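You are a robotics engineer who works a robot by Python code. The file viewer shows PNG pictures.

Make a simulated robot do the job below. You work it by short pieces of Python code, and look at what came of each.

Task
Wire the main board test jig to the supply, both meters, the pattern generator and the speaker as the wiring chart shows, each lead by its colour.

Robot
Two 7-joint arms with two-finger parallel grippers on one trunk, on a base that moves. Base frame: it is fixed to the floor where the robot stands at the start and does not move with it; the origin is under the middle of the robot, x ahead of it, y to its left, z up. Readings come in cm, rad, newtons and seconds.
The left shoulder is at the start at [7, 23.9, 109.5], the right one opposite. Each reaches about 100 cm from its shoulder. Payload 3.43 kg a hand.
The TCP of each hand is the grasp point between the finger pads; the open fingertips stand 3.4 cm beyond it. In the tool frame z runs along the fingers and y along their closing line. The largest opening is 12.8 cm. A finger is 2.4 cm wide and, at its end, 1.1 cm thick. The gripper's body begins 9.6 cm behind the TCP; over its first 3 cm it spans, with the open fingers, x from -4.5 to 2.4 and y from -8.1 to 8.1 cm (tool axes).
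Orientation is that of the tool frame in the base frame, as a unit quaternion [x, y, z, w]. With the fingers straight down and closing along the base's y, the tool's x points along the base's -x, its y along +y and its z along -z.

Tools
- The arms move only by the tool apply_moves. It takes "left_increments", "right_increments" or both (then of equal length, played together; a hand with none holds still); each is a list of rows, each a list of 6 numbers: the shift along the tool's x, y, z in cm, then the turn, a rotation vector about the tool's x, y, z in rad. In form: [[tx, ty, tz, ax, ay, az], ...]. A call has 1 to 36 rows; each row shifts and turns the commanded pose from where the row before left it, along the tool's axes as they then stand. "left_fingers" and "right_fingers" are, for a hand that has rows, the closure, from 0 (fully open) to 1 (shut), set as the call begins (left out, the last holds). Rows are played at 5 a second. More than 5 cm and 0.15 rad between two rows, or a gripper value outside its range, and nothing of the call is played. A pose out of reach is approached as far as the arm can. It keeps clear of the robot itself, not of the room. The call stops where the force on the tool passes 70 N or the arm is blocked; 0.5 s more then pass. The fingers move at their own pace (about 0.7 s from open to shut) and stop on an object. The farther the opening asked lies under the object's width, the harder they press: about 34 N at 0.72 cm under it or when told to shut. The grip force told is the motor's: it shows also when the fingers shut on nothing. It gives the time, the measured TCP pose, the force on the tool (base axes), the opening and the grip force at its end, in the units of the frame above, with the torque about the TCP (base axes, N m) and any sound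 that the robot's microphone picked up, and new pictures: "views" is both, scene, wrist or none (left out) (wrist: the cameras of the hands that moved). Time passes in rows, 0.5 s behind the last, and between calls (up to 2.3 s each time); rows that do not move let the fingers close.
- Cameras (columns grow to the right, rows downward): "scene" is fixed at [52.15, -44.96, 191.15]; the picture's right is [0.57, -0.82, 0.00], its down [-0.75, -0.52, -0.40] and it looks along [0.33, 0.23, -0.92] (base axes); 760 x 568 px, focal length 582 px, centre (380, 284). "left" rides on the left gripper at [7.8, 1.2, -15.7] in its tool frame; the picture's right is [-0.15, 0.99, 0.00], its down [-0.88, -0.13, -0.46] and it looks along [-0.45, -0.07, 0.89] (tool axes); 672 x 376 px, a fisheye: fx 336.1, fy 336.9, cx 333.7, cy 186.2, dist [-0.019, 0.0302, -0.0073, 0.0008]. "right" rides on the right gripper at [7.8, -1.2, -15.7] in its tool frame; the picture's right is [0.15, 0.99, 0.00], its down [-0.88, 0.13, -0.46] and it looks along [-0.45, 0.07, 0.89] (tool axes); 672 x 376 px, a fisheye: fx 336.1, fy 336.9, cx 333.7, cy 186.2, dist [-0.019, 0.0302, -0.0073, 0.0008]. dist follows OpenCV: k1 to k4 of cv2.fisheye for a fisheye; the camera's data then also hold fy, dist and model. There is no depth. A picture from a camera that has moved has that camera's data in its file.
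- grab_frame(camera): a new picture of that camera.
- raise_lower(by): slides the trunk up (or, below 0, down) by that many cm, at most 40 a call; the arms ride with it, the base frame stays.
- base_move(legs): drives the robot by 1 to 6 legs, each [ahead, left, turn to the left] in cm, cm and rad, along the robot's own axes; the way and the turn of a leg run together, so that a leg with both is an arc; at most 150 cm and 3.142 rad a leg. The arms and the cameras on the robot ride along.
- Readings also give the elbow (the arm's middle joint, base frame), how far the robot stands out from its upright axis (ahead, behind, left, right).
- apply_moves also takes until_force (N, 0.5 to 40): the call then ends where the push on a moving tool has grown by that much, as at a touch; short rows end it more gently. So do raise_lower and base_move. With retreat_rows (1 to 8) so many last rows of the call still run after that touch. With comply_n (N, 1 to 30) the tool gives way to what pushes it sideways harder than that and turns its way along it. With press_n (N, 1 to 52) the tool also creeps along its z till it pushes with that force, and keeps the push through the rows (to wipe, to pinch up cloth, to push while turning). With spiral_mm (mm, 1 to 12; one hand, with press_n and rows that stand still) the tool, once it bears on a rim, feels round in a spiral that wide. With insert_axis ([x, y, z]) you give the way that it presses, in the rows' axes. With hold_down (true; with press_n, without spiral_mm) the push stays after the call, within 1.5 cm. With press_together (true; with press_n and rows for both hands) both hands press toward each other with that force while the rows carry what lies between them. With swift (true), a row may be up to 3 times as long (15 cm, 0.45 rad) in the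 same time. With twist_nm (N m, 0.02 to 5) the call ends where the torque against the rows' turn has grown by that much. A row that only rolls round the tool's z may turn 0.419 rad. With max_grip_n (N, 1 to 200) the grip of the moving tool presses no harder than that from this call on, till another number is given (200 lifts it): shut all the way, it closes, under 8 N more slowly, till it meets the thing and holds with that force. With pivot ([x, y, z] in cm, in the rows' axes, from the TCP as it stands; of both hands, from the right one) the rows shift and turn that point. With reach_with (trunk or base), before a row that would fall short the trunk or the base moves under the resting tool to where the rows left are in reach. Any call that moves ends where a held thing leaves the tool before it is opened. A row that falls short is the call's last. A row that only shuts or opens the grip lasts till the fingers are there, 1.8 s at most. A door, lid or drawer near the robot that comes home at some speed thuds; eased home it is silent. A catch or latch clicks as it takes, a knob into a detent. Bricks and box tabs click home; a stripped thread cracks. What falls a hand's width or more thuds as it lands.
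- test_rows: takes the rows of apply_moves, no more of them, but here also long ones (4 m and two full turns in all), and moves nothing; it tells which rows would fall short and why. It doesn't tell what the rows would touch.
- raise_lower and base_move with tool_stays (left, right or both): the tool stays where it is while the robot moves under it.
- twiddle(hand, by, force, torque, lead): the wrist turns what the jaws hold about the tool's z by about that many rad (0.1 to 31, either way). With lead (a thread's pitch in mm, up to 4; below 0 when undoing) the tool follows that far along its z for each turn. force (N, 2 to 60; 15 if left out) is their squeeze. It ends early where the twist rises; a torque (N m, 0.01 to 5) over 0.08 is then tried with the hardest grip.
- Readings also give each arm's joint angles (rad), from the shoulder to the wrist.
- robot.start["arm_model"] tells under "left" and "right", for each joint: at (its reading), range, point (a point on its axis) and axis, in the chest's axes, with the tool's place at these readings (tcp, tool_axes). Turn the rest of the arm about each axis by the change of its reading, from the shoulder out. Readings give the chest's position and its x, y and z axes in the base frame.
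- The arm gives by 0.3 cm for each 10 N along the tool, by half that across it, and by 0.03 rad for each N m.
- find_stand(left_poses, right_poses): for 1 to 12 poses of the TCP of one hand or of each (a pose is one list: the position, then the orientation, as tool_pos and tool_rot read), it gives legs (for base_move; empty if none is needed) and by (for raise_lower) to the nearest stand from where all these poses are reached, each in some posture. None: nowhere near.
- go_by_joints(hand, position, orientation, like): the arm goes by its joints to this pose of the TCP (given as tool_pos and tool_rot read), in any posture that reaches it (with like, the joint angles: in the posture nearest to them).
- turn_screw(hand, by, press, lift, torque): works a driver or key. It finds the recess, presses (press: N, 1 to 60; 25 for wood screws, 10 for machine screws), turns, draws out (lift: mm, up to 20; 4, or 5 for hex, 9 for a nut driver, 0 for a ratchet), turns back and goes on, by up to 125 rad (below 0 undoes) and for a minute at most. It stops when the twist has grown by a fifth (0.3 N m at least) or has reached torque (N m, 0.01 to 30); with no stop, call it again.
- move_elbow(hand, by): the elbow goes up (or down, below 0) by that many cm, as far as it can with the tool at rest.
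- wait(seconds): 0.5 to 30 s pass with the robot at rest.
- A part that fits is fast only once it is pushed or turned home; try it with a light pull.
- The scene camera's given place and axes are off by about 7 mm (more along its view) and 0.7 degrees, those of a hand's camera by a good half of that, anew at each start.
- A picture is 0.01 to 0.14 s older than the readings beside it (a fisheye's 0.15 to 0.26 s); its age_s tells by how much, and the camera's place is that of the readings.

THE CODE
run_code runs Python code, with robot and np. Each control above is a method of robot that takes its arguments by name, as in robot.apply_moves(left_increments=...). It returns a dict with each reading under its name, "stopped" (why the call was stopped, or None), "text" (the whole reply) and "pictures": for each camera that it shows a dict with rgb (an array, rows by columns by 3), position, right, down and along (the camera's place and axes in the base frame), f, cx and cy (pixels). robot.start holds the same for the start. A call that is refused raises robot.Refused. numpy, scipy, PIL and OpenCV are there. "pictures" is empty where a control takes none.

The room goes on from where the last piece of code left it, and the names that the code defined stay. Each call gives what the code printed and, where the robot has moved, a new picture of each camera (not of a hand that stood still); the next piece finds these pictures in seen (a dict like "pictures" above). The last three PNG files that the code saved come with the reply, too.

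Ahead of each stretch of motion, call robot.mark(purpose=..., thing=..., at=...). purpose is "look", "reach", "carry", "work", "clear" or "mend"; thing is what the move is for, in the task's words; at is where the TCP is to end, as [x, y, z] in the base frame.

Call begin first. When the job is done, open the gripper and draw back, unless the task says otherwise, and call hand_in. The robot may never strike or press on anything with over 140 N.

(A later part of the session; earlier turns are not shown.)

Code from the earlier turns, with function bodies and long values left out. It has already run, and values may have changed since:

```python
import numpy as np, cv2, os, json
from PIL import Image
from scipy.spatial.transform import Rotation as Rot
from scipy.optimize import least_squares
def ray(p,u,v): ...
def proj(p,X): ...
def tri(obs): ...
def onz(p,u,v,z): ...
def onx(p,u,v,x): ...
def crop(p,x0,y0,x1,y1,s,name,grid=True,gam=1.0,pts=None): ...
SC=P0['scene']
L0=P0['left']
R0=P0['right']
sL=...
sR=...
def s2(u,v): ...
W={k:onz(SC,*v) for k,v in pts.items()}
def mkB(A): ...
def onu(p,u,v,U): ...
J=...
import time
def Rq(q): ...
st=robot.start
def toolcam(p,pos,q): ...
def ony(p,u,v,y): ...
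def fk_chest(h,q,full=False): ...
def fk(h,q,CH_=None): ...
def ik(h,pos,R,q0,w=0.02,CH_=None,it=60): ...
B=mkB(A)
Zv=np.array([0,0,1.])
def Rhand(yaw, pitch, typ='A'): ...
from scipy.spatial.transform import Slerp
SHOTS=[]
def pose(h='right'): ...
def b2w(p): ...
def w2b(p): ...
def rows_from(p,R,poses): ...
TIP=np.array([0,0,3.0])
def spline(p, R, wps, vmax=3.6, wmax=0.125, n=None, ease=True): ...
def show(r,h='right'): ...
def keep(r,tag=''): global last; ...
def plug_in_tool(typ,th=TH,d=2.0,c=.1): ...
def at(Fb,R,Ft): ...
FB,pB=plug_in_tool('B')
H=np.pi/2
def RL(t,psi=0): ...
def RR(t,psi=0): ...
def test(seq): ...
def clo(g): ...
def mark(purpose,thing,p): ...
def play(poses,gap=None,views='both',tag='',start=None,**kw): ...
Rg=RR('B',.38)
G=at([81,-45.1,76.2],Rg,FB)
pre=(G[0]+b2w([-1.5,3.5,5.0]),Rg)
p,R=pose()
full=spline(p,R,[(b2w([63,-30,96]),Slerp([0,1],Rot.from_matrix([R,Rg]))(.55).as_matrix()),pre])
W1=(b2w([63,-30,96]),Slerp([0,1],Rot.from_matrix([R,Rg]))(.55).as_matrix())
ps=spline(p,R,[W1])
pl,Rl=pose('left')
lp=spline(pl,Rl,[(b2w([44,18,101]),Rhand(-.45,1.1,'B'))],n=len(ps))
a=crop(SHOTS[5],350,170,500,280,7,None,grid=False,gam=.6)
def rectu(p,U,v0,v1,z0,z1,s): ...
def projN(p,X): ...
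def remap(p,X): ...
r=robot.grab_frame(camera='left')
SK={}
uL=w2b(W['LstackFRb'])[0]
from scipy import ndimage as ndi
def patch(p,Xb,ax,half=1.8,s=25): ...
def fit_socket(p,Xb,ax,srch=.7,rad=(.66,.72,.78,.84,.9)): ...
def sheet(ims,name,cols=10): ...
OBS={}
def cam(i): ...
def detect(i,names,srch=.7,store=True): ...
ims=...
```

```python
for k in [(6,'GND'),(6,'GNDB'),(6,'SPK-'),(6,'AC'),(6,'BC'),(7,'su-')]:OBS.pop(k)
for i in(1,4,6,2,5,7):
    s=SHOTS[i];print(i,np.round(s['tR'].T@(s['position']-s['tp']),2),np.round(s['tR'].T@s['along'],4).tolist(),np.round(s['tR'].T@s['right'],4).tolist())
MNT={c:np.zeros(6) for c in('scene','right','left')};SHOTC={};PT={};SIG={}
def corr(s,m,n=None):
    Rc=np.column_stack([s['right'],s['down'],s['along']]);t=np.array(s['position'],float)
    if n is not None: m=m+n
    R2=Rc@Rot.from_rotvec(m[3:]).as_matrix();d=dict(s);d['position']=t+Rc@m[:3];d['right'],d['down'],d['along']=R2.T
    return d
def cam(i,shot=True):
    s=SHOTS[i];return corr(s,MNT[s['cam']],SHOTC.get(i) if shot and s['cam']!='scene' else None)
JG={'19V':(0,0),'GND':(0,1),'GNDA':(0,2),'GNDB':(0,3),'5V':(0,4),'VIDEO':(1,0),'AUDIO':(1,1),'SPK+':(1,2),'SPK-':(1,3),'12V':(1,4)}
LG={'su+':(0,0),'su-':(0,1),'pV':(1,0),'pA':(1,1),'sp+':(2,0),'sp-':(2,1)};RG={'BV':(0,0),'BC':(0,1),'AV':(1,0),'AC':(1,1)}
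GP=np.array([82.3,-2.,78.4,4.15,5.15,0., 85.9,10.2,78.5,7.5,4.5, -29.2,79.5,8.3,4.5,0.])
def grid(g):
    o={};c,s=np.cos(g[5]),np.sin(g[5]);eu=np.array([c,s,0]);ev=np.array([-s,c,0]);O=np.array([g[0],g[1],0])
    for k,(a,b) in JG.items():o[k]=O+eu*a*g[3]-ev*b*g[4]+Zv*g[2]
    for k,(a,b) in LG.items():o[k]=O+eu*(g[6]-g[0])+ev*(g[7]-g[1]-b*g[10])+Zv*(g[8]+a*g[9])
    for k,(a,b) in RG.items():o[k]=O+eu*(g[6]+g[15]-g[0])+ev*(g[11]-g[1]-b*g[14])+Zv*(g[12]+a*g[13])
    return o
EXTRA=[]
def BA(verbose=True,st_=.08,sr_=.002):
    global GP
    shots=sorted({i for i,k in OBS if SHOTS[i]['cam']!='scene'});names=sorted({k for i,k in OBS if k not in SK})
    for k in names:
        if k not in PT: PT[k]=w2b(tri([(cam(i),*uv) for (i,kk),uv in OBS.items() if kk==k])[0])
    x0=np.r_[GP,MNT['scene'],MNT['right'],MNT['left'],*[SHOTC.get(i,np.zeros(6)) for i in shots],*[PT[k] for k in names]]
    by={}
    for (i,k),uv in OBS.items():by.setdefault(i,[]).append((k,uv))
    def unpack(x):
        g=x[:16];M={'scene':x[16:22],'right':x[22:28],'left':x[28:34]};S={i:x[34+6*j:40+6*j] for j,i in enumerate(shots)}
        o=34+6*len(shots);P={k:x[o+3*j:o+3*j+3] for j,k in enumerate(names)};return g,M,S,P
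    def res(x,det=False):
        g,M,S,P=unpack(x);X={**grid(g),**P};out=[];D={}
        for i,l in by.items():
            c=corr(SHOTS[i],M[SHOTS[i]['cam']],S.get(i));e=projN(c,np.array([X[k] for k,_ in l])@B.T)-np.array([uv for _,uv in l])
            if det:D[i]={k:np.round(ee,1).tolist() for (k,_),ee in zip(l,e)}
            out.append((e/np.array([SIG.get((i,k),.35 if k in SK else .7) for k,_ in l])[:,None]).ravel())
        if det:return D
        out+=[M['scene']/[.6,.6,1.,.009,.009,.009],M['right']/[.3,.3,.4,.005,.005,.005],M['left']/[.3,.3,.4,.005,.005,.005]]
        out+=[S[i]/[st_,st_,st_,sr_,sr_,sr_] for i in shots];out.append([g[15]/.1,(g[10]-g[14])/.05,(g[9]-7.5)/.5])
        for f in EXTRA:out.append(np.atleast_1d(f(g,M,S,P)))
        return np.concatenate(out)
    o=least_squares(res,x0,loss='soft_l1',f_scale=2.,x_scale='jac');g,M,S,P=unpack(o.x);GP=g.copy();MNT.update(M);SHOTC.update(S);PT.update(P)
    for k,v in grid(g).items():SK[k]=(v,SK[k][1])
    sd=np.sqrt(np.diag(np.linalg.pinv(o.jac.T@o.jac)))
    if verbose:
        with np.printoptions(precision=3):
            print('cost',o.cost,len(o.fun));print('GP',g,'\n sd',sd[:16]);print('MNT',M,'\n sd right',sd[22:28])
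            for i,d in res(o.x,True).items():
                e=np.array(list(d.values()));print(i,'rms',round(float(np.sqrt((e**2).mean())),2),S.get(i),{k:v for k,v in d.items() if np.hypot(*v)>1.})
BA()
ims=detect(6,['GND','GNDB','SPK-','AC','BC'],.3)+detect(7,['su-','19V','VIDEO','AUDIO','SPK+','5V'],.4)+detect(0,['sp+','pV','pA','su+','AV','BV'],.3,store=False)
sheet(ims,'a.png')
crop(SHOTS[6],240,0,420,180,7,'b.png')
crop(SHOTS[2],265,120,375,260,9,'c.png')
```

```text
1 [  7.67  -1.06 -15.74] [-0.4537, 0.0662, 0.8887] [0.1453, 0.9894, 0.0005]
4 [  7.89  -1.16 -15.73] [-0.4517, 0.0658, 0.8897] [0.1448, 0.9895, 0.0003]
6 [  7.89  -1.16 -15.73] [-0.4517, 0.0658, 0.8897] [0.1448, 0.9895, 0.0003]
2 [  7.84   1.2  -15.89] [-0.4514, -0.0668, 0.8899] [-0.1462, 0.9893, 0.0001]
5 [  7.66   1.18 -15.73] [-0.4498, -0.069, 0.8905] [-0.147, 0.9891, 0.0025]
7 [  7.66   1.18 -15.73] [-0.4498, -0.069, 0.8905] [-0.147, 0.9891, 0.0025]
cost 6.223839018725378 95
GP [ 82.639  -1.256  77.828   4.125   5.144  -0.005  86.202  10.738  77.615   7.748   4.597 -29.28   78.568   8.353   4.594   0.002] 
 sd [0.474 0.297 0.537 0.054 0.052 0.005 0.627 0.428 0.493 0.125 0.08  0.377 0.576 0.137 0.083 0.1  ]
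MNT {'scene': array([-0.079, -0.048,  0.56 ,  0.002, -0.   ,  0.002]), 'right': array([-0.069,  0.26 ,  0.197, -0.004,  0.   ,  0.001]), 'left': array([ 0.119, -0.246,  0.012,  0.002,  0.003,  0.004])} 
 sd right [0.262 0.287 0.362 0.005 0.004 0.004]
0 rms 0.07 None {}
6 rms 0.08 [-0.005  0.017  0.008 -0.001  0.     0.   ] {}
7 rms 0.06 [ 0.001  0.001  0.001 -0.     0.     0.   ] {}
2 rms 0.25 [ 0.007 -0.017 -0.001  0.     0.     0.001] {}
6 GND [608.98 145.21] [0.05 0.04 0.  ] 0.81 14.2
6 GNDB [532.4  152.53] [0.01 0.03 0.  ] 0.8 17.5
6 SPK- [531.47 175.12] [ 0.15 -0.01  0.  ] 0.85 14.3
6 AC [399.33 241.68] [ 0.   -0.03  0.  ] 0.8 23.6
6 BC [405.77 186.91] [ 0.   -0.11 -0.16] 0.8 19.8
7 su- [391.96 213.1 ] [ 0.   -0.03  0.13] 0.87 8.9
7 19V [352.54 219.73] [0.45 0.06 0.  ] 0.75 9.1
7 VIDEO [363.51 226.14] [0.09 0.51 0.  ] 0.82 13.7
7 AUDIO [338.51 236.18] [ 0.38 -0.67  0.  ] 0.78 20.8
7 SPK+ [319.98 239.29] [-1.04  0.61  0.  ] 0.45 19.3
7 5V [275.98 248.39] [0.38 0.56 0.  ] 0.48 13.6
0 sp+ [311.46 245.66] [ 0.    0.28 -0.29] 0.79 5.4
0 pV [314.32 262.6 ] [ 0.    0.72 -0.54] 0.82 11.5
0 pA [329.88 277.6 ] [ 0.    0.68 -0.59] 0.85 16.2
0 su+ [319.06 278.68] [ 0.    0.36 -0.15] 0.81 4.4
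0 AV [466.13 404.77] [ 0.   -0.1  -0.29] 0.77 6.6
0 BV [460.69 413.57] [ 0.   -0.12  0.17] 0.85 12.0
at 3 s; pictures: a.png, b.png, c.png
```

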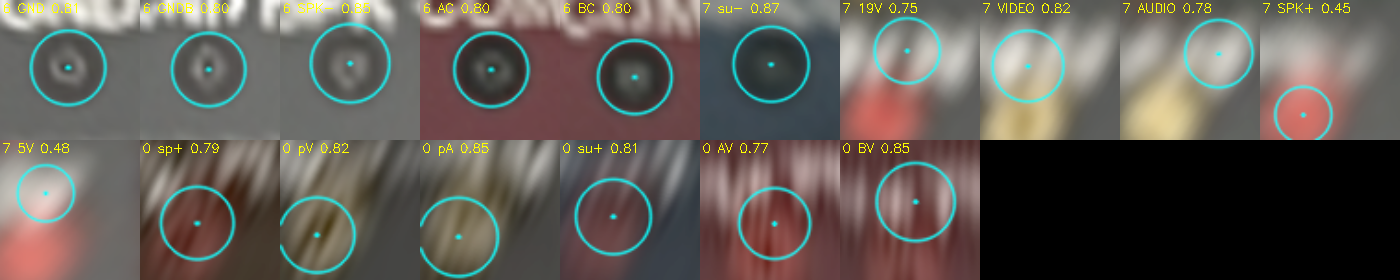

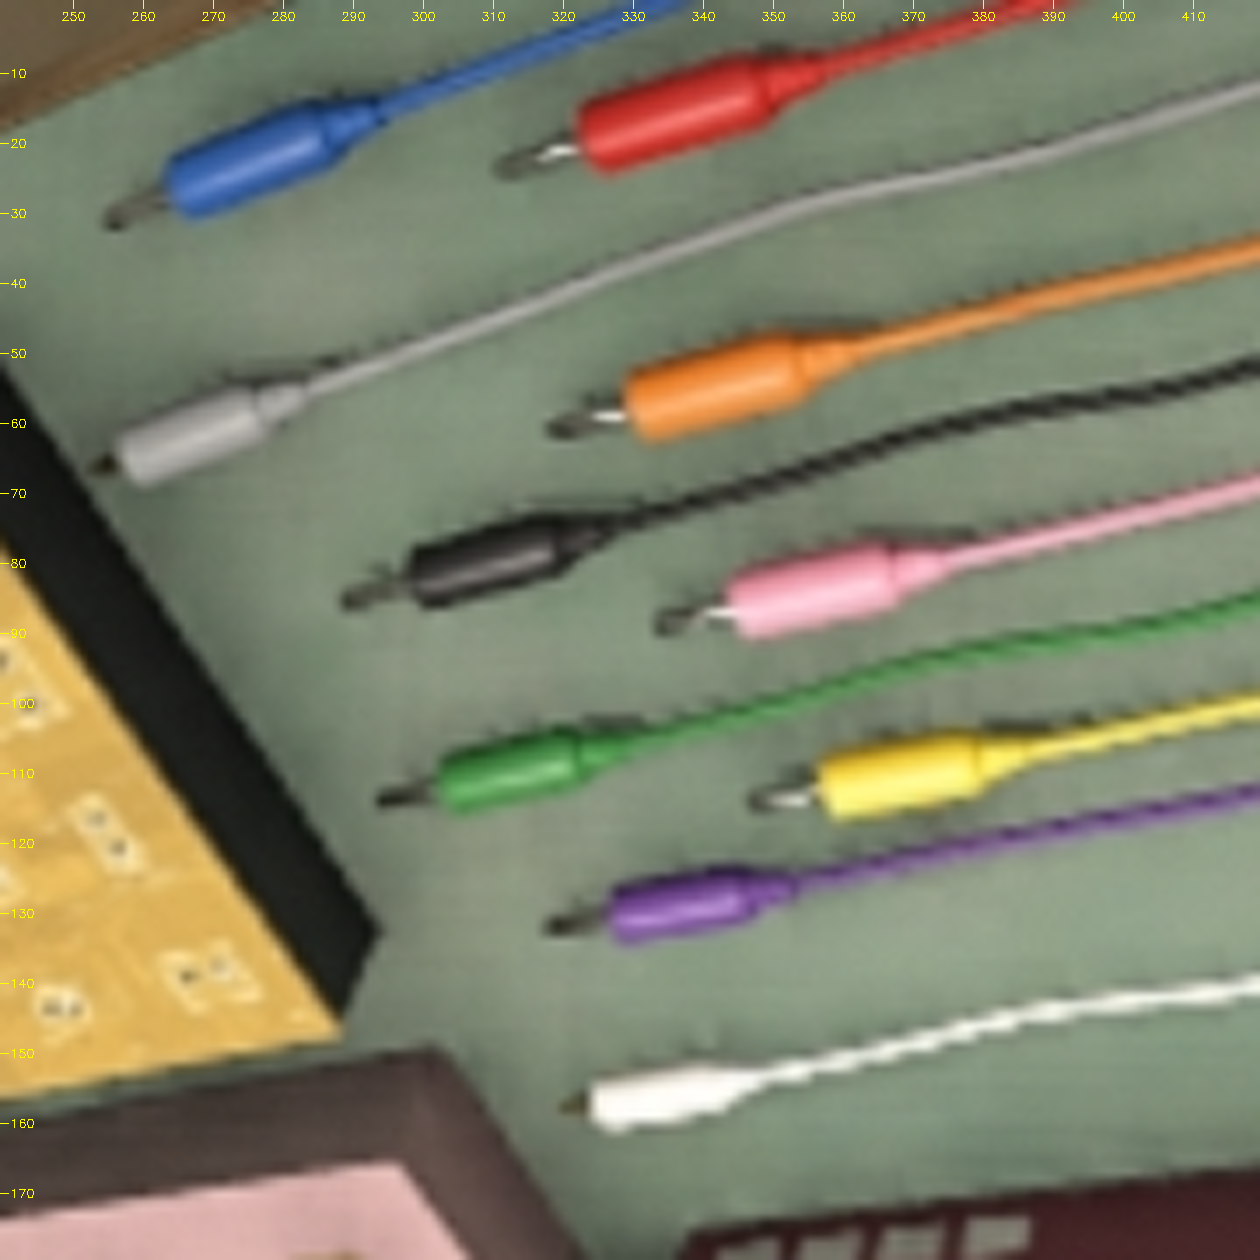

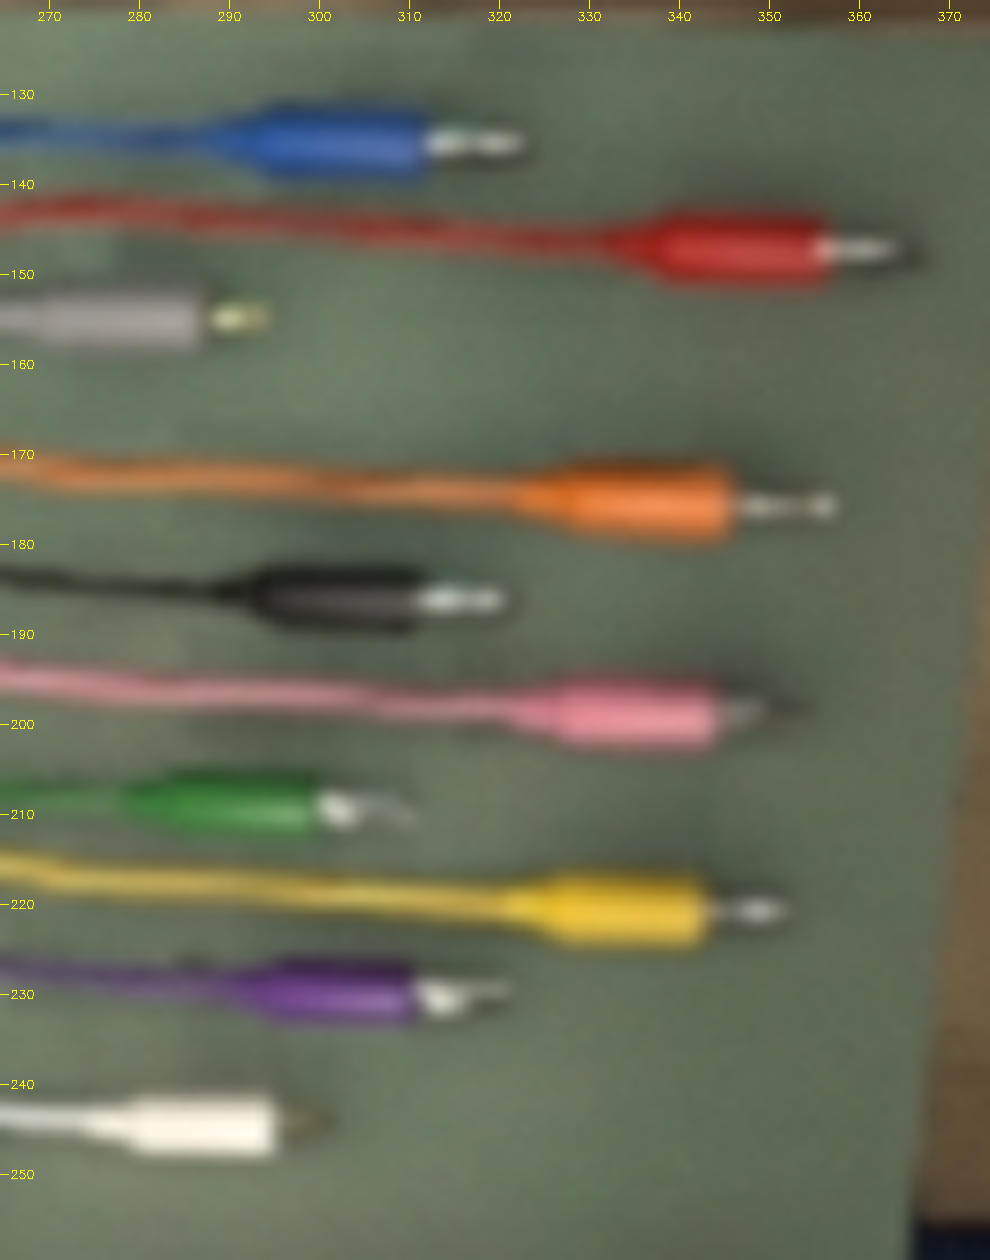

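```python
for k in [(7,'19V'),(7,'VIDEO'),(7,'AUDIO'),(7,'SPK+'),(7,'5V'),(6,'SPK-')]:OBS.pop(k)
from scipy.optimize import minimize
LB_=2.9;RBODY=.62
def circ(c,a,r,n=24):
    e1=np.cross(a,[.123,.05,.99] if abs(a[2])<.9 else [1,0,0]);e1/=np.linalg.norm(e1);e2=np.cross(a,e1);t=np.linspace(0,2*np.pi,n,endpoint=False)
    return c+r*(np.outer(np.cos(t),e1)+np.outer(np.sin(t),e2))
def plug_polys(p,Cw,aw,L=None,r=None,pin=1.6):
    L=L or LB_;r=r or RBODY;F=Cw+aw*L/2;T=Cw-aw*L/2
    parts=[np.vstack([circ(F,aw,r),circ(T,aw,r)]),np.vstack([circ(T,aw,r*.68),circ(T-aw*1.1,aw,.25)]),np.vstack([circ(F,aw,.19),circ(F+aw*pin,aw,.19)])]
    return [cv2.convexHull(projN(p,q).astype(np.float32))[:,0] for q in parts]
def fit_plug(p,Cb,yaw,pin=1.6,free=False,srch=.6,mask=None):
    ax=lambda y:b2w([np.cos(y),np.sin(y),0])
    pl=plug_polys(p,b2w(Cb),ax(yaw));allp=np.vstack(pl);px=np.linalg.norm(proj(p,b2w(Cb))-proj(p,b2w(Cb)+p['right']));m=px*(srch+.6)
    x0,y0=np.maximum(np.floor(allp.min(0)-m),0).astype(int);x1,y1=np.ceil(allp.max(0)+m).astype(int);s=max(1,int(round(36/px)))
    im=cv2.resize(p['rgb'][y0:y1,x0:x1],None,fx=s,fy=s,interpolation=cv2.INTER_CUBIC);lab=cv2.cvtColor(im,cv2.COLOR_RGB2LAB).astype(np.float32);lab[...,1:]*=2.5
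    lab=ndi.gaussian_filter(lab,(1,1,0));toi=lambda q:(q-[x0,y0]+.5)*s-.5
    def edge(z):
        L,r=(z[3],z[4]) if free else (None,None)
        C=b2w(Cb+[z[0],z[1],0]);a=ax(yaw+z[2]);P=toi(plug_polys(p,C,a,L,r)[0]);Q=np.roll(P,-1,0);d=np.linalg.norm(Q-P,axis=1);cs=np.r_[0,np.cumsum(d)]
        t=np.linspace(0,cs[-1],90,endpoint=False);j=np.searchsorted(cs,t,'right')-1;f=((t-cs[j])/np.maximum(d[j],1e-6))[:,None];E=P[j]*(1-f)+Q[j]*f
        T=(Q-P)[j]/np.maximum(d[j],1e-6)[:,None];N=np.c_[T[:,1],-T[:,0]];N*=np.sign(((E-P.mean(0))*N).sum(1))[:,None]
        g=lambda X:np.stack([ndi.map_coordinates(lab[...,k],[X[:,1],X[:,0]],order=1,mode='nearest') for k in range(3)],1)
        w=max(.9*s,3);D=g(E-w*N)-g(E+w*N);mm=D.mean(0);mm/=np.linalg.norm(mm)+1e-6;v=D@mm
        return np.mean(np.sign(v)*np.abs(v)**.7)*(cs[-1]/(px*s*8))**(.5 if free else 0)
    gr=np.arange(-srch,srch+.01,.15);ex=[LB_,RBODY] if free else []
    b=max((edge([a,c,0]+ex),a,c) for a in gr for c in gr);z0=np.array([b[1],b[2],0]+ex)
    o=minimize(lambda z:-edge(z),z0,method='Nelder-Mead',options=dict(initial_simplex=z0+np.vstack([np.zeros(len(z0)),np.eye(len(z0))*.06]),xatol=.004,fatol=.005));z=o.x
    C=Cb+[z[0],z[1],0];im=(255*(im/255.)**.8).astype(np.uint8)
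    for P in plug_polys(p,b2w(C),ax(yaw+z[2]),*(z[3:5] if free else (None,None)),pin=pin):cv2.polylines(im,[np.round(toi(P)*16).astype(np.int32)],True,(0,255,255),1,cv2.LINE_AA,4)
    return C,yaw+z[2],z,-o.fun,im
def sq(im,n=200,txt=''):
    h,w=im.shape[:2];f=n/max(h,w);a=np.zeros((n,n,3),np.uint8);b=cv2.resize(im,(int(w*f),int(h*f)),interpolation=cv2.INTER_AREA);a[:b.shape[0],:b.shape[1]]=b
    cv2.putText(a,txt,(2,12),0,.42,(255,255,0),1);return a
PL={}
for c in sL:PL[c+'L']=[w2b(onz(cam(0),*s2(*sL[c]),75.4)),H]
for c in sR:PL[c+'R']=[w2b(onz(cam(0),*s2(*sR[c]),75.4)),-H]
PL['blueR']=[w2b(onz(cam(6),275,22,75.4)),-H];PL['greyR']=[w2b(onz(cam(6),266.5,61.5,75.4)),-H]
PIN=lambda k:1.0 if k[:-1] in('white','grey') else 1.6
def detp(i,names,store=True,free=False,srch=.6):
    ims=[]
    for k in names:
        C,y,z,q,im=fit_plug(cam(i),*PL[k],pin=PIN(k),free=free,srch=srch)
        if store:OBS[(i,k)]=proj(cam(i),b2w(C));SIG[(i,k)]=.5
        ims.append(sq(im,txt=f'{i} {k}'));print(i,k,C,round(y,3),z,round(q,1))
    return ims
ims=detp(6,[k for k in PL if k[-1]=='R'],free=True,store=False)+detp(0,[k for k in PL if k not in('blueR','greyR')],free=True,store=False,srch=.3)
sheet(ims,'a.png',7)
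```

```text
6 redR [ 61.74 -34.16  75.4 ] -1.583 [ 0.    0.1  -0.01  2.89  0.55] 22.1
6 orangeR [ 66.29 -35.53  75.4 ] -1.572 [ 0.38  0.01 -0.    2.9   0.55] 20.1
6 blackR [ 68.25 -40.78  75.4 ] -1.576 [ 0.04  0.03 -0.01  2.69  0.58] 18.7
6 pinkR [ 70.4  -35.38  75.4 ] -1.571 [ 0.14  0.11 -0.    3.36  0.5 ] 16.3
6 greenR [ 72.57 -42.23  75.4 ] -1.54 [0.07 0.35 0.03 3.42 0.58] 14.2
6 yellowR [ 74.49 -35.59  75.4 ] -1.582 [ 0.05  0.08 -0.01  2.98  0.52] 22.4
6 purpleR [ 76.42 -40.77  75.4 ] -1.572 [ 0.04  0.19 -0.    2.94  0.56] 20.4
6 whiteR [ 81.31 -43.57  75.4 ] -1.552 [ 0.36 -0.3   0.02  2.99  0.47] 20.6
6 blueR [ 60.1  -40.61  75.4 ] -1.569 [0.07 0.22 0.   2.96 0.57] 18.4
6 greyR [ 64.27 -45.18  75.4 ] -1.545 [ 0.09 -0.55  0.03  3.25  0.49] 11.4
0 blueL [60.34 12.73 75.4 ] 1.581 [ 0.05 -0.02  0.01  2.84  0.6 ] 17.5
0 redL [61.94 19.09 75.4 ] 1.579 [ 0.14 -0.06  0.01  2.98  0.57] 20.3
0 greyL [63.4  8.9 75.4] 1.598 [ 0.05 -0.37  0.03  3.7   0.26] 16.0
0 orangeL [66.43 17.62 75.4 ] 1.576 [ 0.05 -0.09  0.01  3.25  0.54] 21.9
0 blackL [68.45 12.71 75.4 ] 1.573 [ 0.15 -0.12  0.    2.7   0.58] 19.0
0 pinkL [70.5  17.64 75.4 ] 1.586 [ 0.03 -0.44  0.01  3.11  0.48] 19.5
0 greenL [72.65 10.89 75.4 ] 1.569 [ 0.08 -0.2  -0.    2.96  0.6 ] 13.3
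0 yellowL [74.55 17.54 75.4 ] 1.567 [-0.03 -0.34 -0.    3.35  0.49] 25.7
0 purpleL [76.56 12.63 75.4 ] 1.576 [-0.07  0.03  0.01  2.83  0.6 ] 19.6
0 whiteL [79.72  9.78 75.4 ] 1.607 [ 0.07 -0.29  0.04  3.16  0.51] 25.9
0 redR [ 61.7  -34.16  75.4 ] -1.572 [-0.04  0.1  -0.    2.92  0.57] 24.1
0 orangeR [ 66.22 -35.42  75.4 ] -1.567 [0.31 0.12 0.   3.07 0.57] 22.0
0 blackR [ 68.23 -40.7   75.4 ] -1.572 [ 0.02  0.11 -0.    2.87  0.57] 23.6
0 pinkR [ 70.28 -35.47  75.4 ] -1.593 [ 0.02  0.02 -0.02  3.01  0.5 ] 19.3
0 greenR [ 72.54 -42.46  75.4 ] -1.573 [ 0.04  0.11 -0.    2.97  0.6 ] 15.7
0 yellowR [ 74.36 -35.55  75.4 ] -1.566 [-0.08  0.12  0.    2.89  0.54] 24.8
0 purpleR [ 76.35 -40.68  75.4 ] -1.576 [-0.03  0.29 -0.    2.98  0.56] 23.5
0 whiteR [ 81.1  -43.41  75.4 ] -1.54 [ 0.15 -0.13  0.03  2.83  0.54] 26.2
at 3 s; pictures: a.png
```

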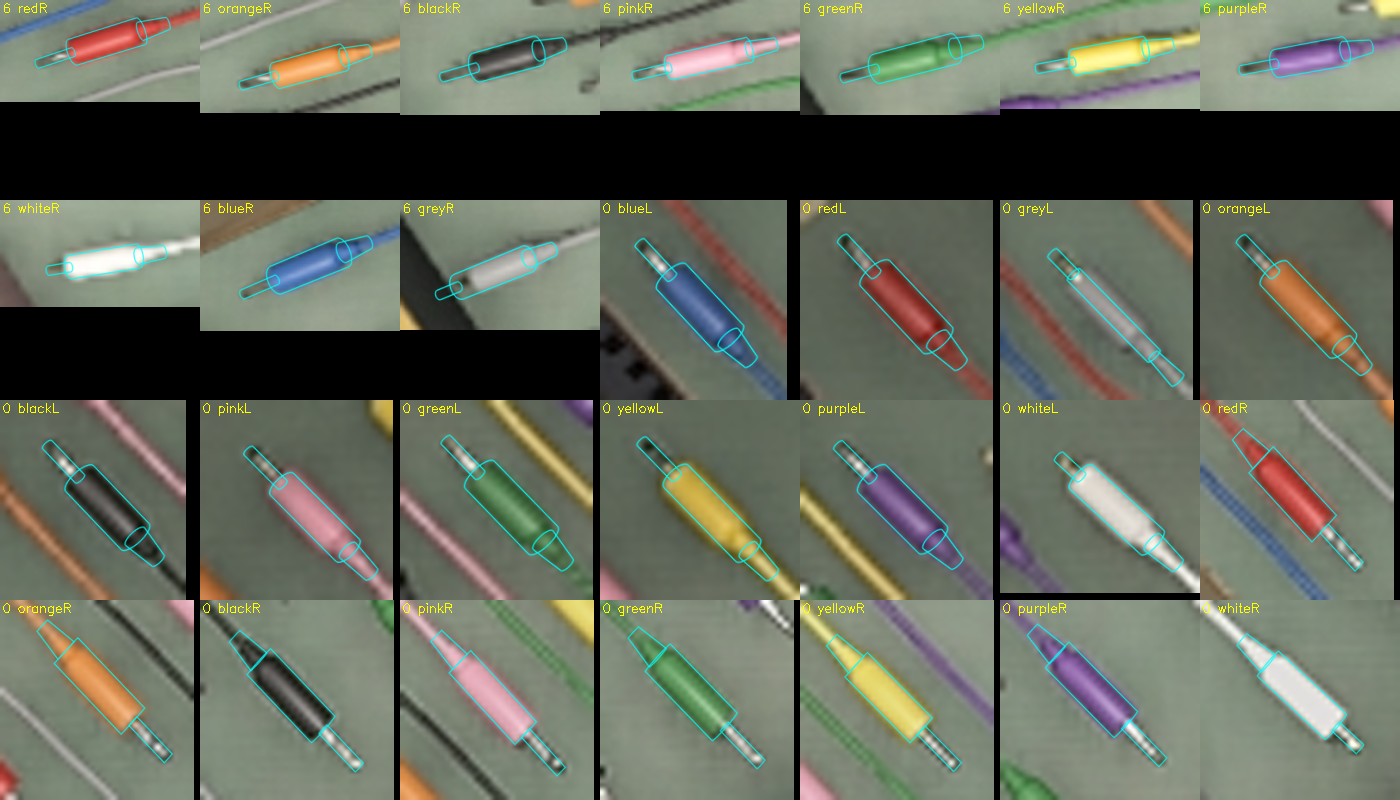

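```python
LB_=2.95;RBODY=.58;RB_=.6;PIN=lambda k:.9 if k[:-1] in('white','grey') else 1.6
import io,contextlib
with contextlib.redirect_stdout(io.StringIO()):
    ims=detp(6,[k for k in PL if k[-1]=='R' and k!='greyR'],srch=.3)+detp(0,[k for k in PL if k not in('blueR','greyR')],srch=.3)+detp(2,[k for k in PL if k[-1]=='L'],srch=.45)+detp(1,['orangeR','pinkR','yellowR'],srch=.45)
sheet([cv2.resize(i,(140,140)) for i in ims],'a.png',10)
for k in PL:
    if any(kk==k for i,kk in OBS):PT[k]=PL[k][0].copy()
def flat(g,M,S,P):
    z=np.array([P[k][2] for k in P if k in PL]);return (z-z.mean())/.03
EXTRA[:]=[flat]
BA()
for k in PT:print(k,PT[k])
```

```text
cost 43.72093361125536 210
GP [ 82.695  -1.494  77.688   4.141   5.175  -0.006  86.19   10.822  77.593   7.732   4.654 -29.681  78.422   8.489   4.655   0.001] 
 sd [0.33  0.27  0.474 0.046 0.043 0.004 0.454 0.413 0.427 0.102 0.063 0.337 0.517 0.107 0.06  0.1  ]
MNT {'scene': array([-0.146, -0.145,  0.082, -0.   ,  0.003,  0.005]), 'right': array([-0.466,  0.319,  0.239, -0.005, -0.   , -0.   ]), 'left': array([ 0.069, -0.317, -0.374,  0.003,  0.003,  0.006])} 
 sd right [0.269 0.283 0.241 0.004 0.004 0.003]
0 rms 0.6 None {'greyL': [-4.4, 0.0]}
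6 rms 0.19 [-0.017 -0.029  0.003  0.001  0.    -0.   ] {}
7 rms 0.17 [0. 0. 0. 0. 0. 0.] {}
2 rms 0.23 [ 0.005 -0.02  -0.014  0.     0.     0.001] {}
1 rms 1.28 [-0.009  0.051  0.007 -0.001 -0.     0.   ] {'orangeR': [2.5, 1.2], 'pinkR': [-1.1, 0.2]}
blueL [60.39 12.39 75.54]
redL [62.01 18.82 75.54]
greyL [62.69  9.3  75.53]
orangeL [66.53 17.45 75.54]
blackL [68.51 12.38 75.54]
pinkL [70.58 17.38 75.54]
greenL [72.67 10.5  75.54]
yellowL [74.64 17.41 75.54]
purpleL [76.61 12.24 75.54]
whiteL [79.77  9.56 75.54]
redR [ 61.57 -34.5   75.54]
orangeR [ 66.07 -35.93  75.54]
blackR [ 68.07 -41.08  75.54]
pinkR [ 70.16 -35.85  75.54]
greenR [ 72.41 -42.81  75.54]
yellowR [ 74.3  -35.9   75.54]
purpleR [ 76.22 -41.11  75.54]
whiteR [ 81.02 -43.84  75.54]
blueR [ 59.93 -40.97  75.54]
at 3 s; pictures: a.png
```

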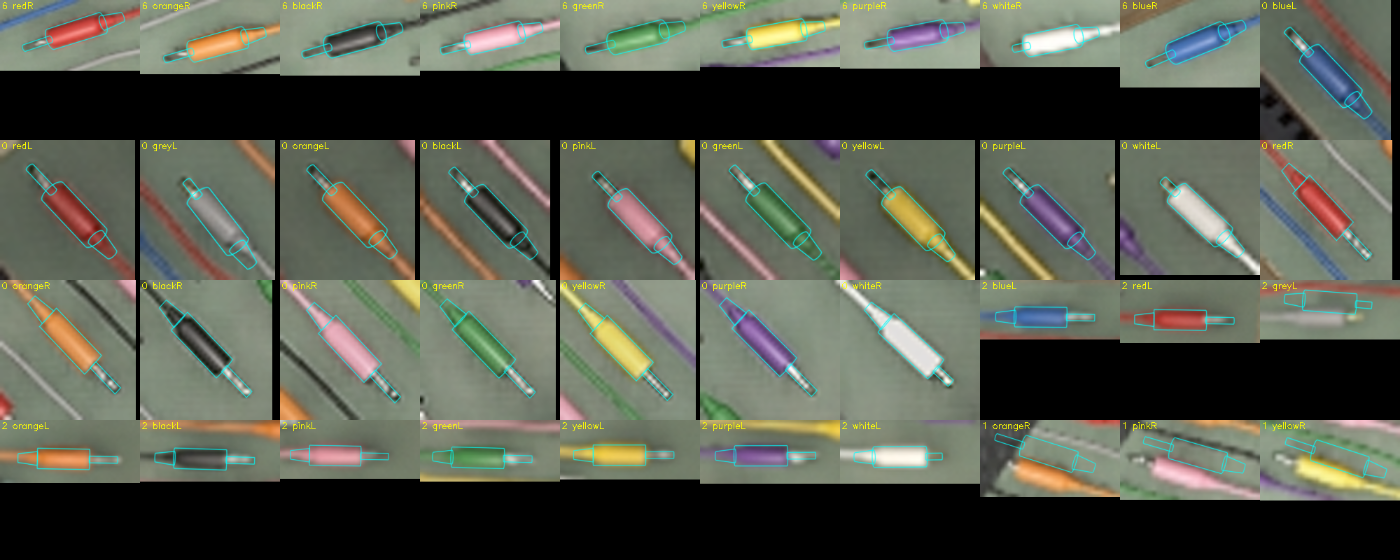

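```python
def detm(i,k,uv,srch=.15):
    z=PL[k][0][2];C,y,zz,q,im=fit_plug(cam(i),w2b(onz(cam(i),*uv,z)),PL[k][1],pin=PIN(k),srch=srch)
    OBS[(i,k)]=proj(cam(i),b2w(C));SIG[(i,k)]=.5;return sq(im,140,f'{i} {k}')
ims=[detm(1,'orangeR',(214,188.3)),detm(1,'pinkR',(210,209.8)),detm(1,'yellowR',(207,229.3)),detm(1,'redR',(227,165.3)),detm(2,'greyL',(278,155))]
OBS.pop((0,'greyL'));OBS[(0,'greyL')]=np.array([243.8,361.]);SIG[(1,'redR')]=1.
sheet(ims,'a.png');BA()
for k in PT:print(k,PT[k])
```

```text
cost 15.1036984051122 212
GP [ 83.216  -1.179  77.461   4.123   5.152  -0.004  86.526  10.795  77.844   7.677   4.613 -29.205  78.286   8.415   4.607   0.003] 
 sd [0.354 0.269 0.5   0.048 0.046 0.004 0.472 0.419 0.417 0.102 0.063 0.326 0.539 0.108 0.06  0.1  ]
MNT {'scene': array([0.12 , 0.025, 1.074, 0.005, 0.001, 0.003]), 'right': array([ 0.111,  0.29 ,  0.862, -0.003,  0.005,  0.   ]), 'left': array([ 0.203, -0.13 ,  0.123,  0.   ,  0.005,  0.006])} 
 sd right [0.226 0.275 0.261 0.004 0.004 0.003]
0 rms 0.16 None {}
6 rms 0.1 [-0.015  0.059  0.014 -0.002 -0.    -0.   ] {}
7 rms 0.16 [0.001 0.001 0.001 0.    0.    0.   ] {}
2 rms 0.18 [ 0.013 -0.01   0.003 -0.     0.001  0.001] {}
1 rms 0.09 [ 0.023 -0.038  0.01   0.001  0.001  0.   ] {}
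blueL [60.94 12.66 75.31]
redL [62.55 19.07 75.31]
greyL [64.09  8.93 75.32]
orangeL [67.06 17.71 75.31]
blackL [69.04 12.65 75.31]
pinkL [71.11 17.65 75.31]
greenL [73.2  10.78 75.31]
yellowL [75.17 17.68 75.31]
purpleL [77.13 12.53 75.31]
whiteL [80.3   9.86 75.31]
redR [ 62.27 -34.07  75.31]
orangeR [ 66.78 -35.4   75.31]
blackR [ 68.75 -40.57  75.31]
pinkR [ 70.84 -35.42  75.31]
greenR [ 73.06 -42.28  75.31]
yellowR [ 74.9  -35.46  75.31]
purpleR [ 76.84 -40.59  75.31]
whiteR [ 81.63 -43.29  75.31]
blueR [ 60.67 -40.48  75.31]
at 3 s; pictures: a.png
```

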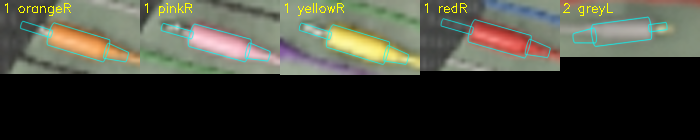

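```python
def nomcam(side='right'):
    sg=1 if side=='right' else -1
    d=dict(R0 if side=='right' else L0);d['position']=np.array([7.8,-1.2*sg,-15.7])
    al=np.array([-.4520,.0665*sg,.8895]);ri=np.array([.1455*sg,.9894,0.]);al/=np.linalg.norm(al);ri-=al*(ri@al);ri/=np.linalg.norm(ri)
    d['along']=al;d['right']=ri;d['down']=np.cross(al,ri);return d
NC=nomcam()
def tcam(): return corr(NC,MNT['right'])
TC=tcam()
for q in [(223.5,122),(223,155),(158,250),(112,237),(190,200),(168,176)]:print(q,ony(TC,*q,-6.4))
for q in [(441,149.5),(430.5,182),(485,286),(538,285),(460,235),(490,217)]:print(q,ony(TC,*q,6.4))
def front(k): 
    C=PT[k];y=PL[k][1];return C+np.array([np.cos(y),np.sin(y),0])*LB_/2
FA,pA=plug_in_tool('A');FB,pB=plug_in_tool('B')
G=at(front('whiteR'),Rg,FB);print(w2b(G[0]))
pre=(G[0]+b2w([-1.2,3.0,4.5]),Rg)
def bodypts(p,R):
    pts={'railF+':[2.4,7.3,-9.6],'railF-':[2.4,-7.3,-9.6],'railB+':[-2.4,7.3,-9.6],'railB-':[-2.4,-7.3,-9.6],'cam':[10,-1.2,-15.7],'cam2':[11,-1.2,-18.7],'wrist':[0,0,-23.6]}
    return {k:w2b(p+R@np.array(v)) for k,v in pts.items()}
print(bodypts(*G));print(bodypts(*pre))
p,R=pose();ps=spline(p,R,[pre])
for a,b in ps: 
    d=bodypts(a,b);print(w2b(a+b@TIP),max(v[0] for v in d.values()))
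```

```text
(223.5, 122) [ 1.17 -6.4   2.9 ]
(223, 155) [-0.92 -6.4   2.95]
(158, 250) [-1.   -6.4  -6.15]
(112, 237) [ 1.41 -6.4  -8.66]
(190, 200) [-0.9  -6.4  -2.51]
(168, 176) [ 1.32 -6.4  -4.55]
(441, 149.5) [1.33 6.4  2.91]
(430.5, 182) [-0.94  6.4   3.08]
(485, 286) [-0.95  6.4  -6.17]
(538, 285) [ 1.36  6.4  -8.63]
(460, 235) [-0.9   6.4  -2.65]
(490, 217) [ 1.26  6.4  -4.43]
[ 80.2  -41.2   77.92]
{'railF+': array([ 83.68, -30.23,  82.25]), 'railF-': array([ 70.13, -35.65,  82.25]), 'railB+': array([ 84.83, -33.1 ,  85.93]), 'railB-': array([ 71.27, -38.51,  85.93]), 'cam': array([ 72.24, -24.51,  80.35]), 'cam2': array([ 71.15, -21.78,  81.51]), 'wrist': array([ 73.5 , -24.41,  93.09])}
{'railF+': array([ 82.48, -27.23,  86.75]), 'railF-': array([ 68.93, -32.65,  86.75]), 'railB+': array([ 83.63, -30.1 ,  90.43]), 'railB-': array([ 70.07, -35.51,  90.43]), 'cam': array([ 71.04, -21.51,  84.85]), 'cam2': array([ 69.95, -18.78,  86.01]), 'wrist': array([ 72.3 , -21.41,  97.59])}
[ 65.15 -31.67  92.46] 67.03082167521588
[ 67.56 -33.09  90.5 ] 69.70758329520082
[ 69.97 -34.51  88.54] 72.40642371836873
[ 72.38 -35.93  86.57] 75.12399308071335
[ 74.79 -37.35  84.61] 77.85672320807389
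[ 77.2  -38.77  82.65] 80.60086920784713
[ 79.01 -39.84  81.18] 82.66414127435996
[ 79.86 -40.34  80.49] 83.62798392691919
at 3 s; pictures: none, as the robot has not moved
```

```python
t0=time.time();r=play(ps,gap=3.2,tag='pre whiteR');print(time.time()-t0)
def snap(tag='',c='right'):
    r=robot.grab_frame(camera=c);keep(r,tag);return len(SHOTS)-1
i=snap('pre whiteR')
crop(SHOTS[i],150,0,550,300,3,'a.png',gam=.8,pts=[proj(cam(i),b2w(PT[k])) for k in PT if k[-1]=='R'])
```

```text
shot 8 scene pre whiteR
  shot 9 right pre whiteR
t=5.2 stop=None right tcpB=[ 79.   -38.47  82.09] zB=[ 0.28 -0.71 -0.64] F=[ 0.42 -1.14 -0.1 ] gap=3.19 grip=0.0 q=[ 1.55  0.78 -1.87  1.45 -2.31  1.71 -1.02] elbB=[ 48.27 -43.59 108.1 ]
   right joints allow a turn about the tool's z of: [4.363, -2.094]
   err [-0.   -0.27 -0.33] [-0.003, 0.004, -0.003] rows 8
4.613904237747192
  shot 10 right pre whiteR
at 5 s; pictures: scene, right, a.png
```

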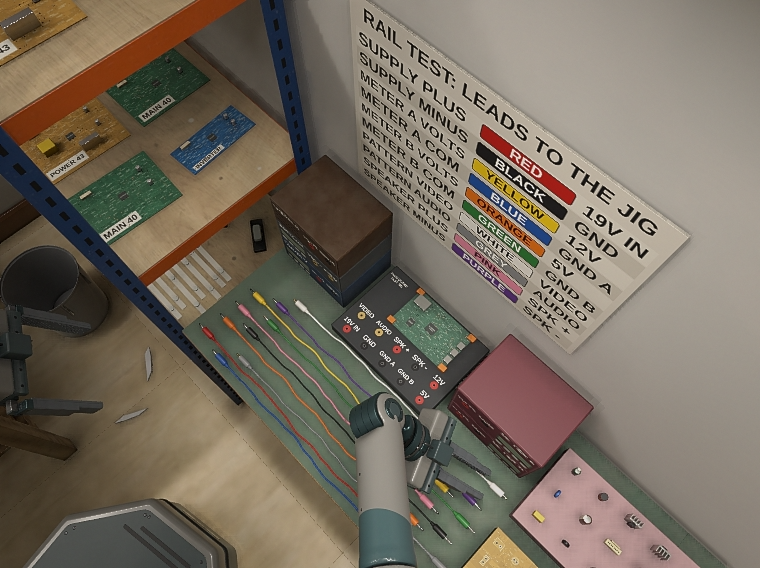

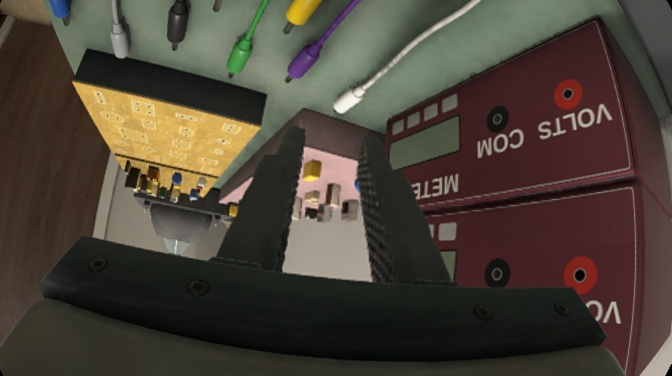

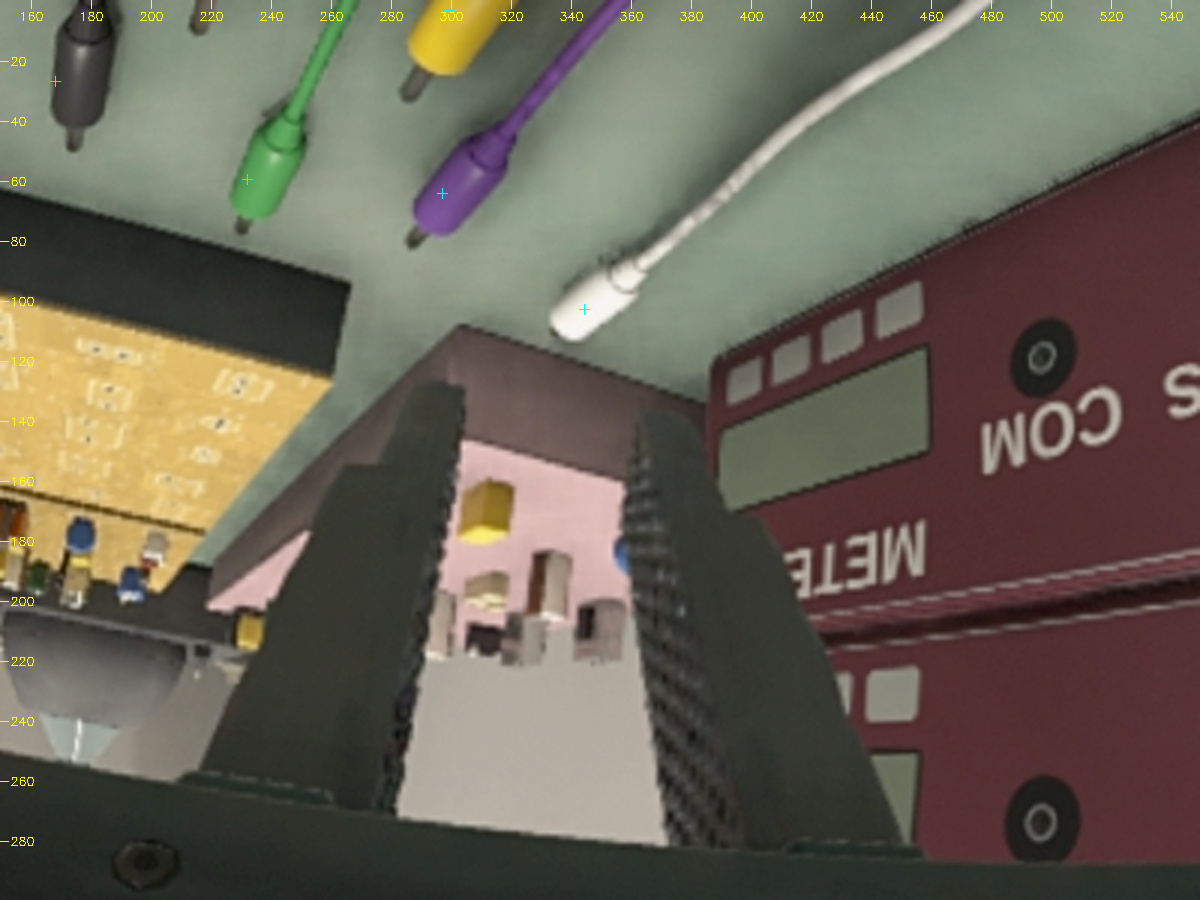

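```python
for k in PT:PL[k][0]=PT[k].copy()
def setobs(i,k,uv,srch=.12):
    X,ax=SK[k];c=cam(i);X0=onu(c,*uv,X[0]) if ax==0 else w2b(onz(c,*uv,X[2]))
    uv2,X2,rad,q,im=fit_socket(c,X0,ax,srch=srch);OBS[(i,k)]=uv2;print(i,k,uv2,X2-X,round(rad,3));return sq(im,140,f'{i} {k}')
ims=[setobs(10,'BV',(568,93.5)),setobs(10,'BC',(497,118.5)),setobs(10,'AV',(580,275)),setobs(10,'AC',(496.5,273.5))]
ims+=[detm(10,'whiteR',(347,101.5)),detm(10,'purpleR',(303,62)),detm(10,'greenR',(239,57)),detm(10,'blackR',(176.5,24))]
sheet(ims,'a.png')
def fingers(g,M,S,P):
    c=corr(NC,M['right']);a=np.array([ony(c,*q,-6.4) for q in[(223.5,122),(223,155),(158,250),(112,237),(190,200),(168,176)]]);b=np.array([ony(c,*q,6.4) for q in[(441,149.5),(430.5,182),(485,286),(538,285),(460,235),(490,217)]])
    return [(a[:2,2].mean()-b[:2,2].mean())/.15,(a[:2,0].mean()-b[:2,0].mean())/.08,(a[:,0].mean()+b[:,0].mean())/2/.15]
EXTRA[:]=[flat,fingers];BA();print(PT['whiteR'])
def campose(i):
    s=SHOTS[i];Rc=np.column_stack([s['right'],s['down'],s['along']]);Rn=np.column_stack([NC['right'],NC['down'],NC['along']]);R=Rc@Rn.T
    return np.array(s['position'])-R@NC['position'],R
for i in(1,6,10):
    p,R=campose(i);print(i,w2b(p),w2b(SHOTS[i]['tp']),np.round(Rot.from_matrix(R@SHOTS[i]['tR'].T).as_rotvec(),4).tolist())
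print(w2b(st['right_tool_pos']),w2b(W1[0]),w2b(pre[0]))
```

```text
10 BV [567.63  93.84] [ 0.   -0.02 -0.12] 0.795
10 BC [497.01 118.76] [ 0.    0.08 -0.13] 0.786
10 AV [580.08 274.01] [ 0.    0.02 -0.3 ] 0.777
10 AC [496.75 272.88] [ 0.   0.1 -0.3] 0.766
cost 47.89909094286677 237
GP [ 83.757  -1.084  77.068   4.164   5.208  -0.008  87.007  10.957  77.877   7.716   4.631 -29.408  77.995   8.46    4.62    0.005] 
 sd [0.191 0.181 0.255 0.037 0.025 0.004 0.23  0.371 0.333 0.092 0.049 0.141 0.243 0.06  0.034 0.1  ]
MNT {'scene': array([ 0.201, -0.081,  0.254,  0.007,  0.004,  0.004]), 'right': array([0.109, 0.465, 0.981, 0.002, 0.004, 0.   ]), 'left': array([ 0.53 , -0.085,  0.012, -0.001,  0.005,  0.008])} 
 sd right [0.072 0.179 0.174 0.003 0.003 0.003]
0 rms 0.27 None {'whiteR': [0.5, 1.5]}
6 rms 0.32 [ 0.023  0.044  0.07  -0.002 -0.001  0.001] {'whiteR': [-1.7, -0.4]}
7 rms 0.16 [0.002 0.001 0.002 0.    0.    0.   ] {}
2 rms 0.2 [ 0.027 -0.007 -0.002 -0.     0.001  0.001] {}
1 rms 0.14 [-0.017 -0.043 -0.007  0.001 -0.001  0.001] {}
10 rms 0.8 [-0.035  0.012 -0.04   0.001  0.002 -0.003] {'whiteR': [1.7, -2.5]}
[ 81.91 -43.89  74.84]
1 [ 46.55 -23.88 103.24] [ 46.42 -24.04 103.19] [-0.0002, -0.0019, -0.0002]
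6 [ 62.79 -29.71  96.14] [ 62.86 -29.78  96.16] [0.0002, 0.0002, -0.0009]
10 [ 78.96 -38.37  82.31] [ 79.   -38.47  82.09] [0.0, -0.0009, -0.0001]
[ 46.42 -24.04 103.19] [ 63. -30.  96.] [ 79.   -38.2   82.42]
at 5 s; pictures: a.png
```

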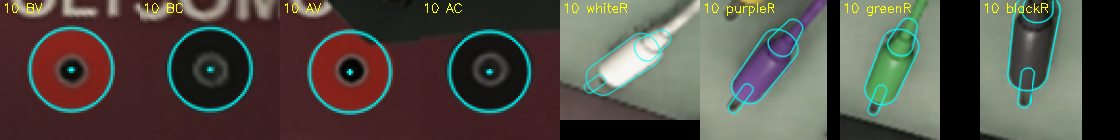

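```python
for i in(0,3,8):
    for k in('whiteR','whiteL','purpleR','greenR','purpleL'):
        C,y,z,q,im=fit_plug(cam(i),*PL[k],pin=PIN(k),srch=.3);print(i,k,C,round(y,3))
sheet([crop(SHOTS[i],470,470,520,510,9,None) for i in(0,3,8)],'a.png')
```

```text
0 whiteR [ 81.96 -43.62  75.31] -1.54
0 whiteL [80.73  9.91 75.31] 1.591
0 purpleR [ 77.19 -40.91  75.31] -1.571
0 greenR [ 73.35 -42.67  75.31] -1.575
0 purpleL [77.57 12.56 75.31] 1.574
3 whiteR [ 81.96 -43.61  75.31] -1.543
3 whiteL [80.73  9.91 75.31] 1.59
3 purpleR [ 77.19 -40.91  75.31] -1.573
3 greenR [ 73.35 -42.66  75.31] -1.58
3 purpleL [77.57 12.53 75.31] 1.575
8 whiteR [ 81.96 -43.61  75.31] -1.54
8 whiteL [80.73  9.91 75.31] 1.592
8 purpleR [ 77.18 -40.93  75.31] -1.595
8 greenR [ 73.35 -42.66  75.31] -1.577
8 purpleL [77.57 12.53 75.31] 1.575
at 5 s; pictures: a.png
```

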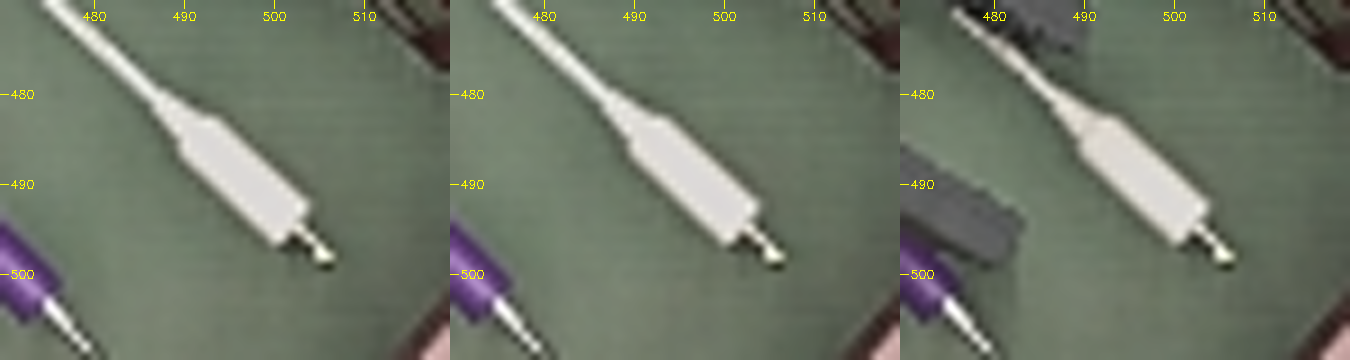

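```python
for k in PT:PL[k][0]=PT[k].copy()
PL['whiteR'][1]=-1.54
def overlay(i,items,x0,y0,x1,y1,s,name=None,gam=.8,pts=None,c=None):
    c=c or cam(i);a=crop(SHOTS[i],x0,y0,x1,y1,s,None,gam=gam,pts=pts)
    for Cw,aw,pin in items:
        for P in plug_polys(c,Cw,aw,pin=pin):cv2.polylines(a,[np.round(((P-[x0,y0]+.5)*s-.5)*16).astype(np.int32)],True,(0,255,255),1,cv2.LINE_AA,4)
    if name:Image.fromarray(a).save(name)
    return a
def item(k):y=PL[k][1];return(b2w(PL[k][0]),b2w([np.cos(y),np.sin(y),0]),PIN(k))
overlay(10,[item(k) for k in('whiteR','purpleR','greenR')],215,25,385,130,8,'a.png')
overlay(6,[item(k) for k in('whiteR','purpleR','greenR')],285,100,365,170,10,'b.png')
```

```text
at 5 s; pictures: a.png, b.png
```

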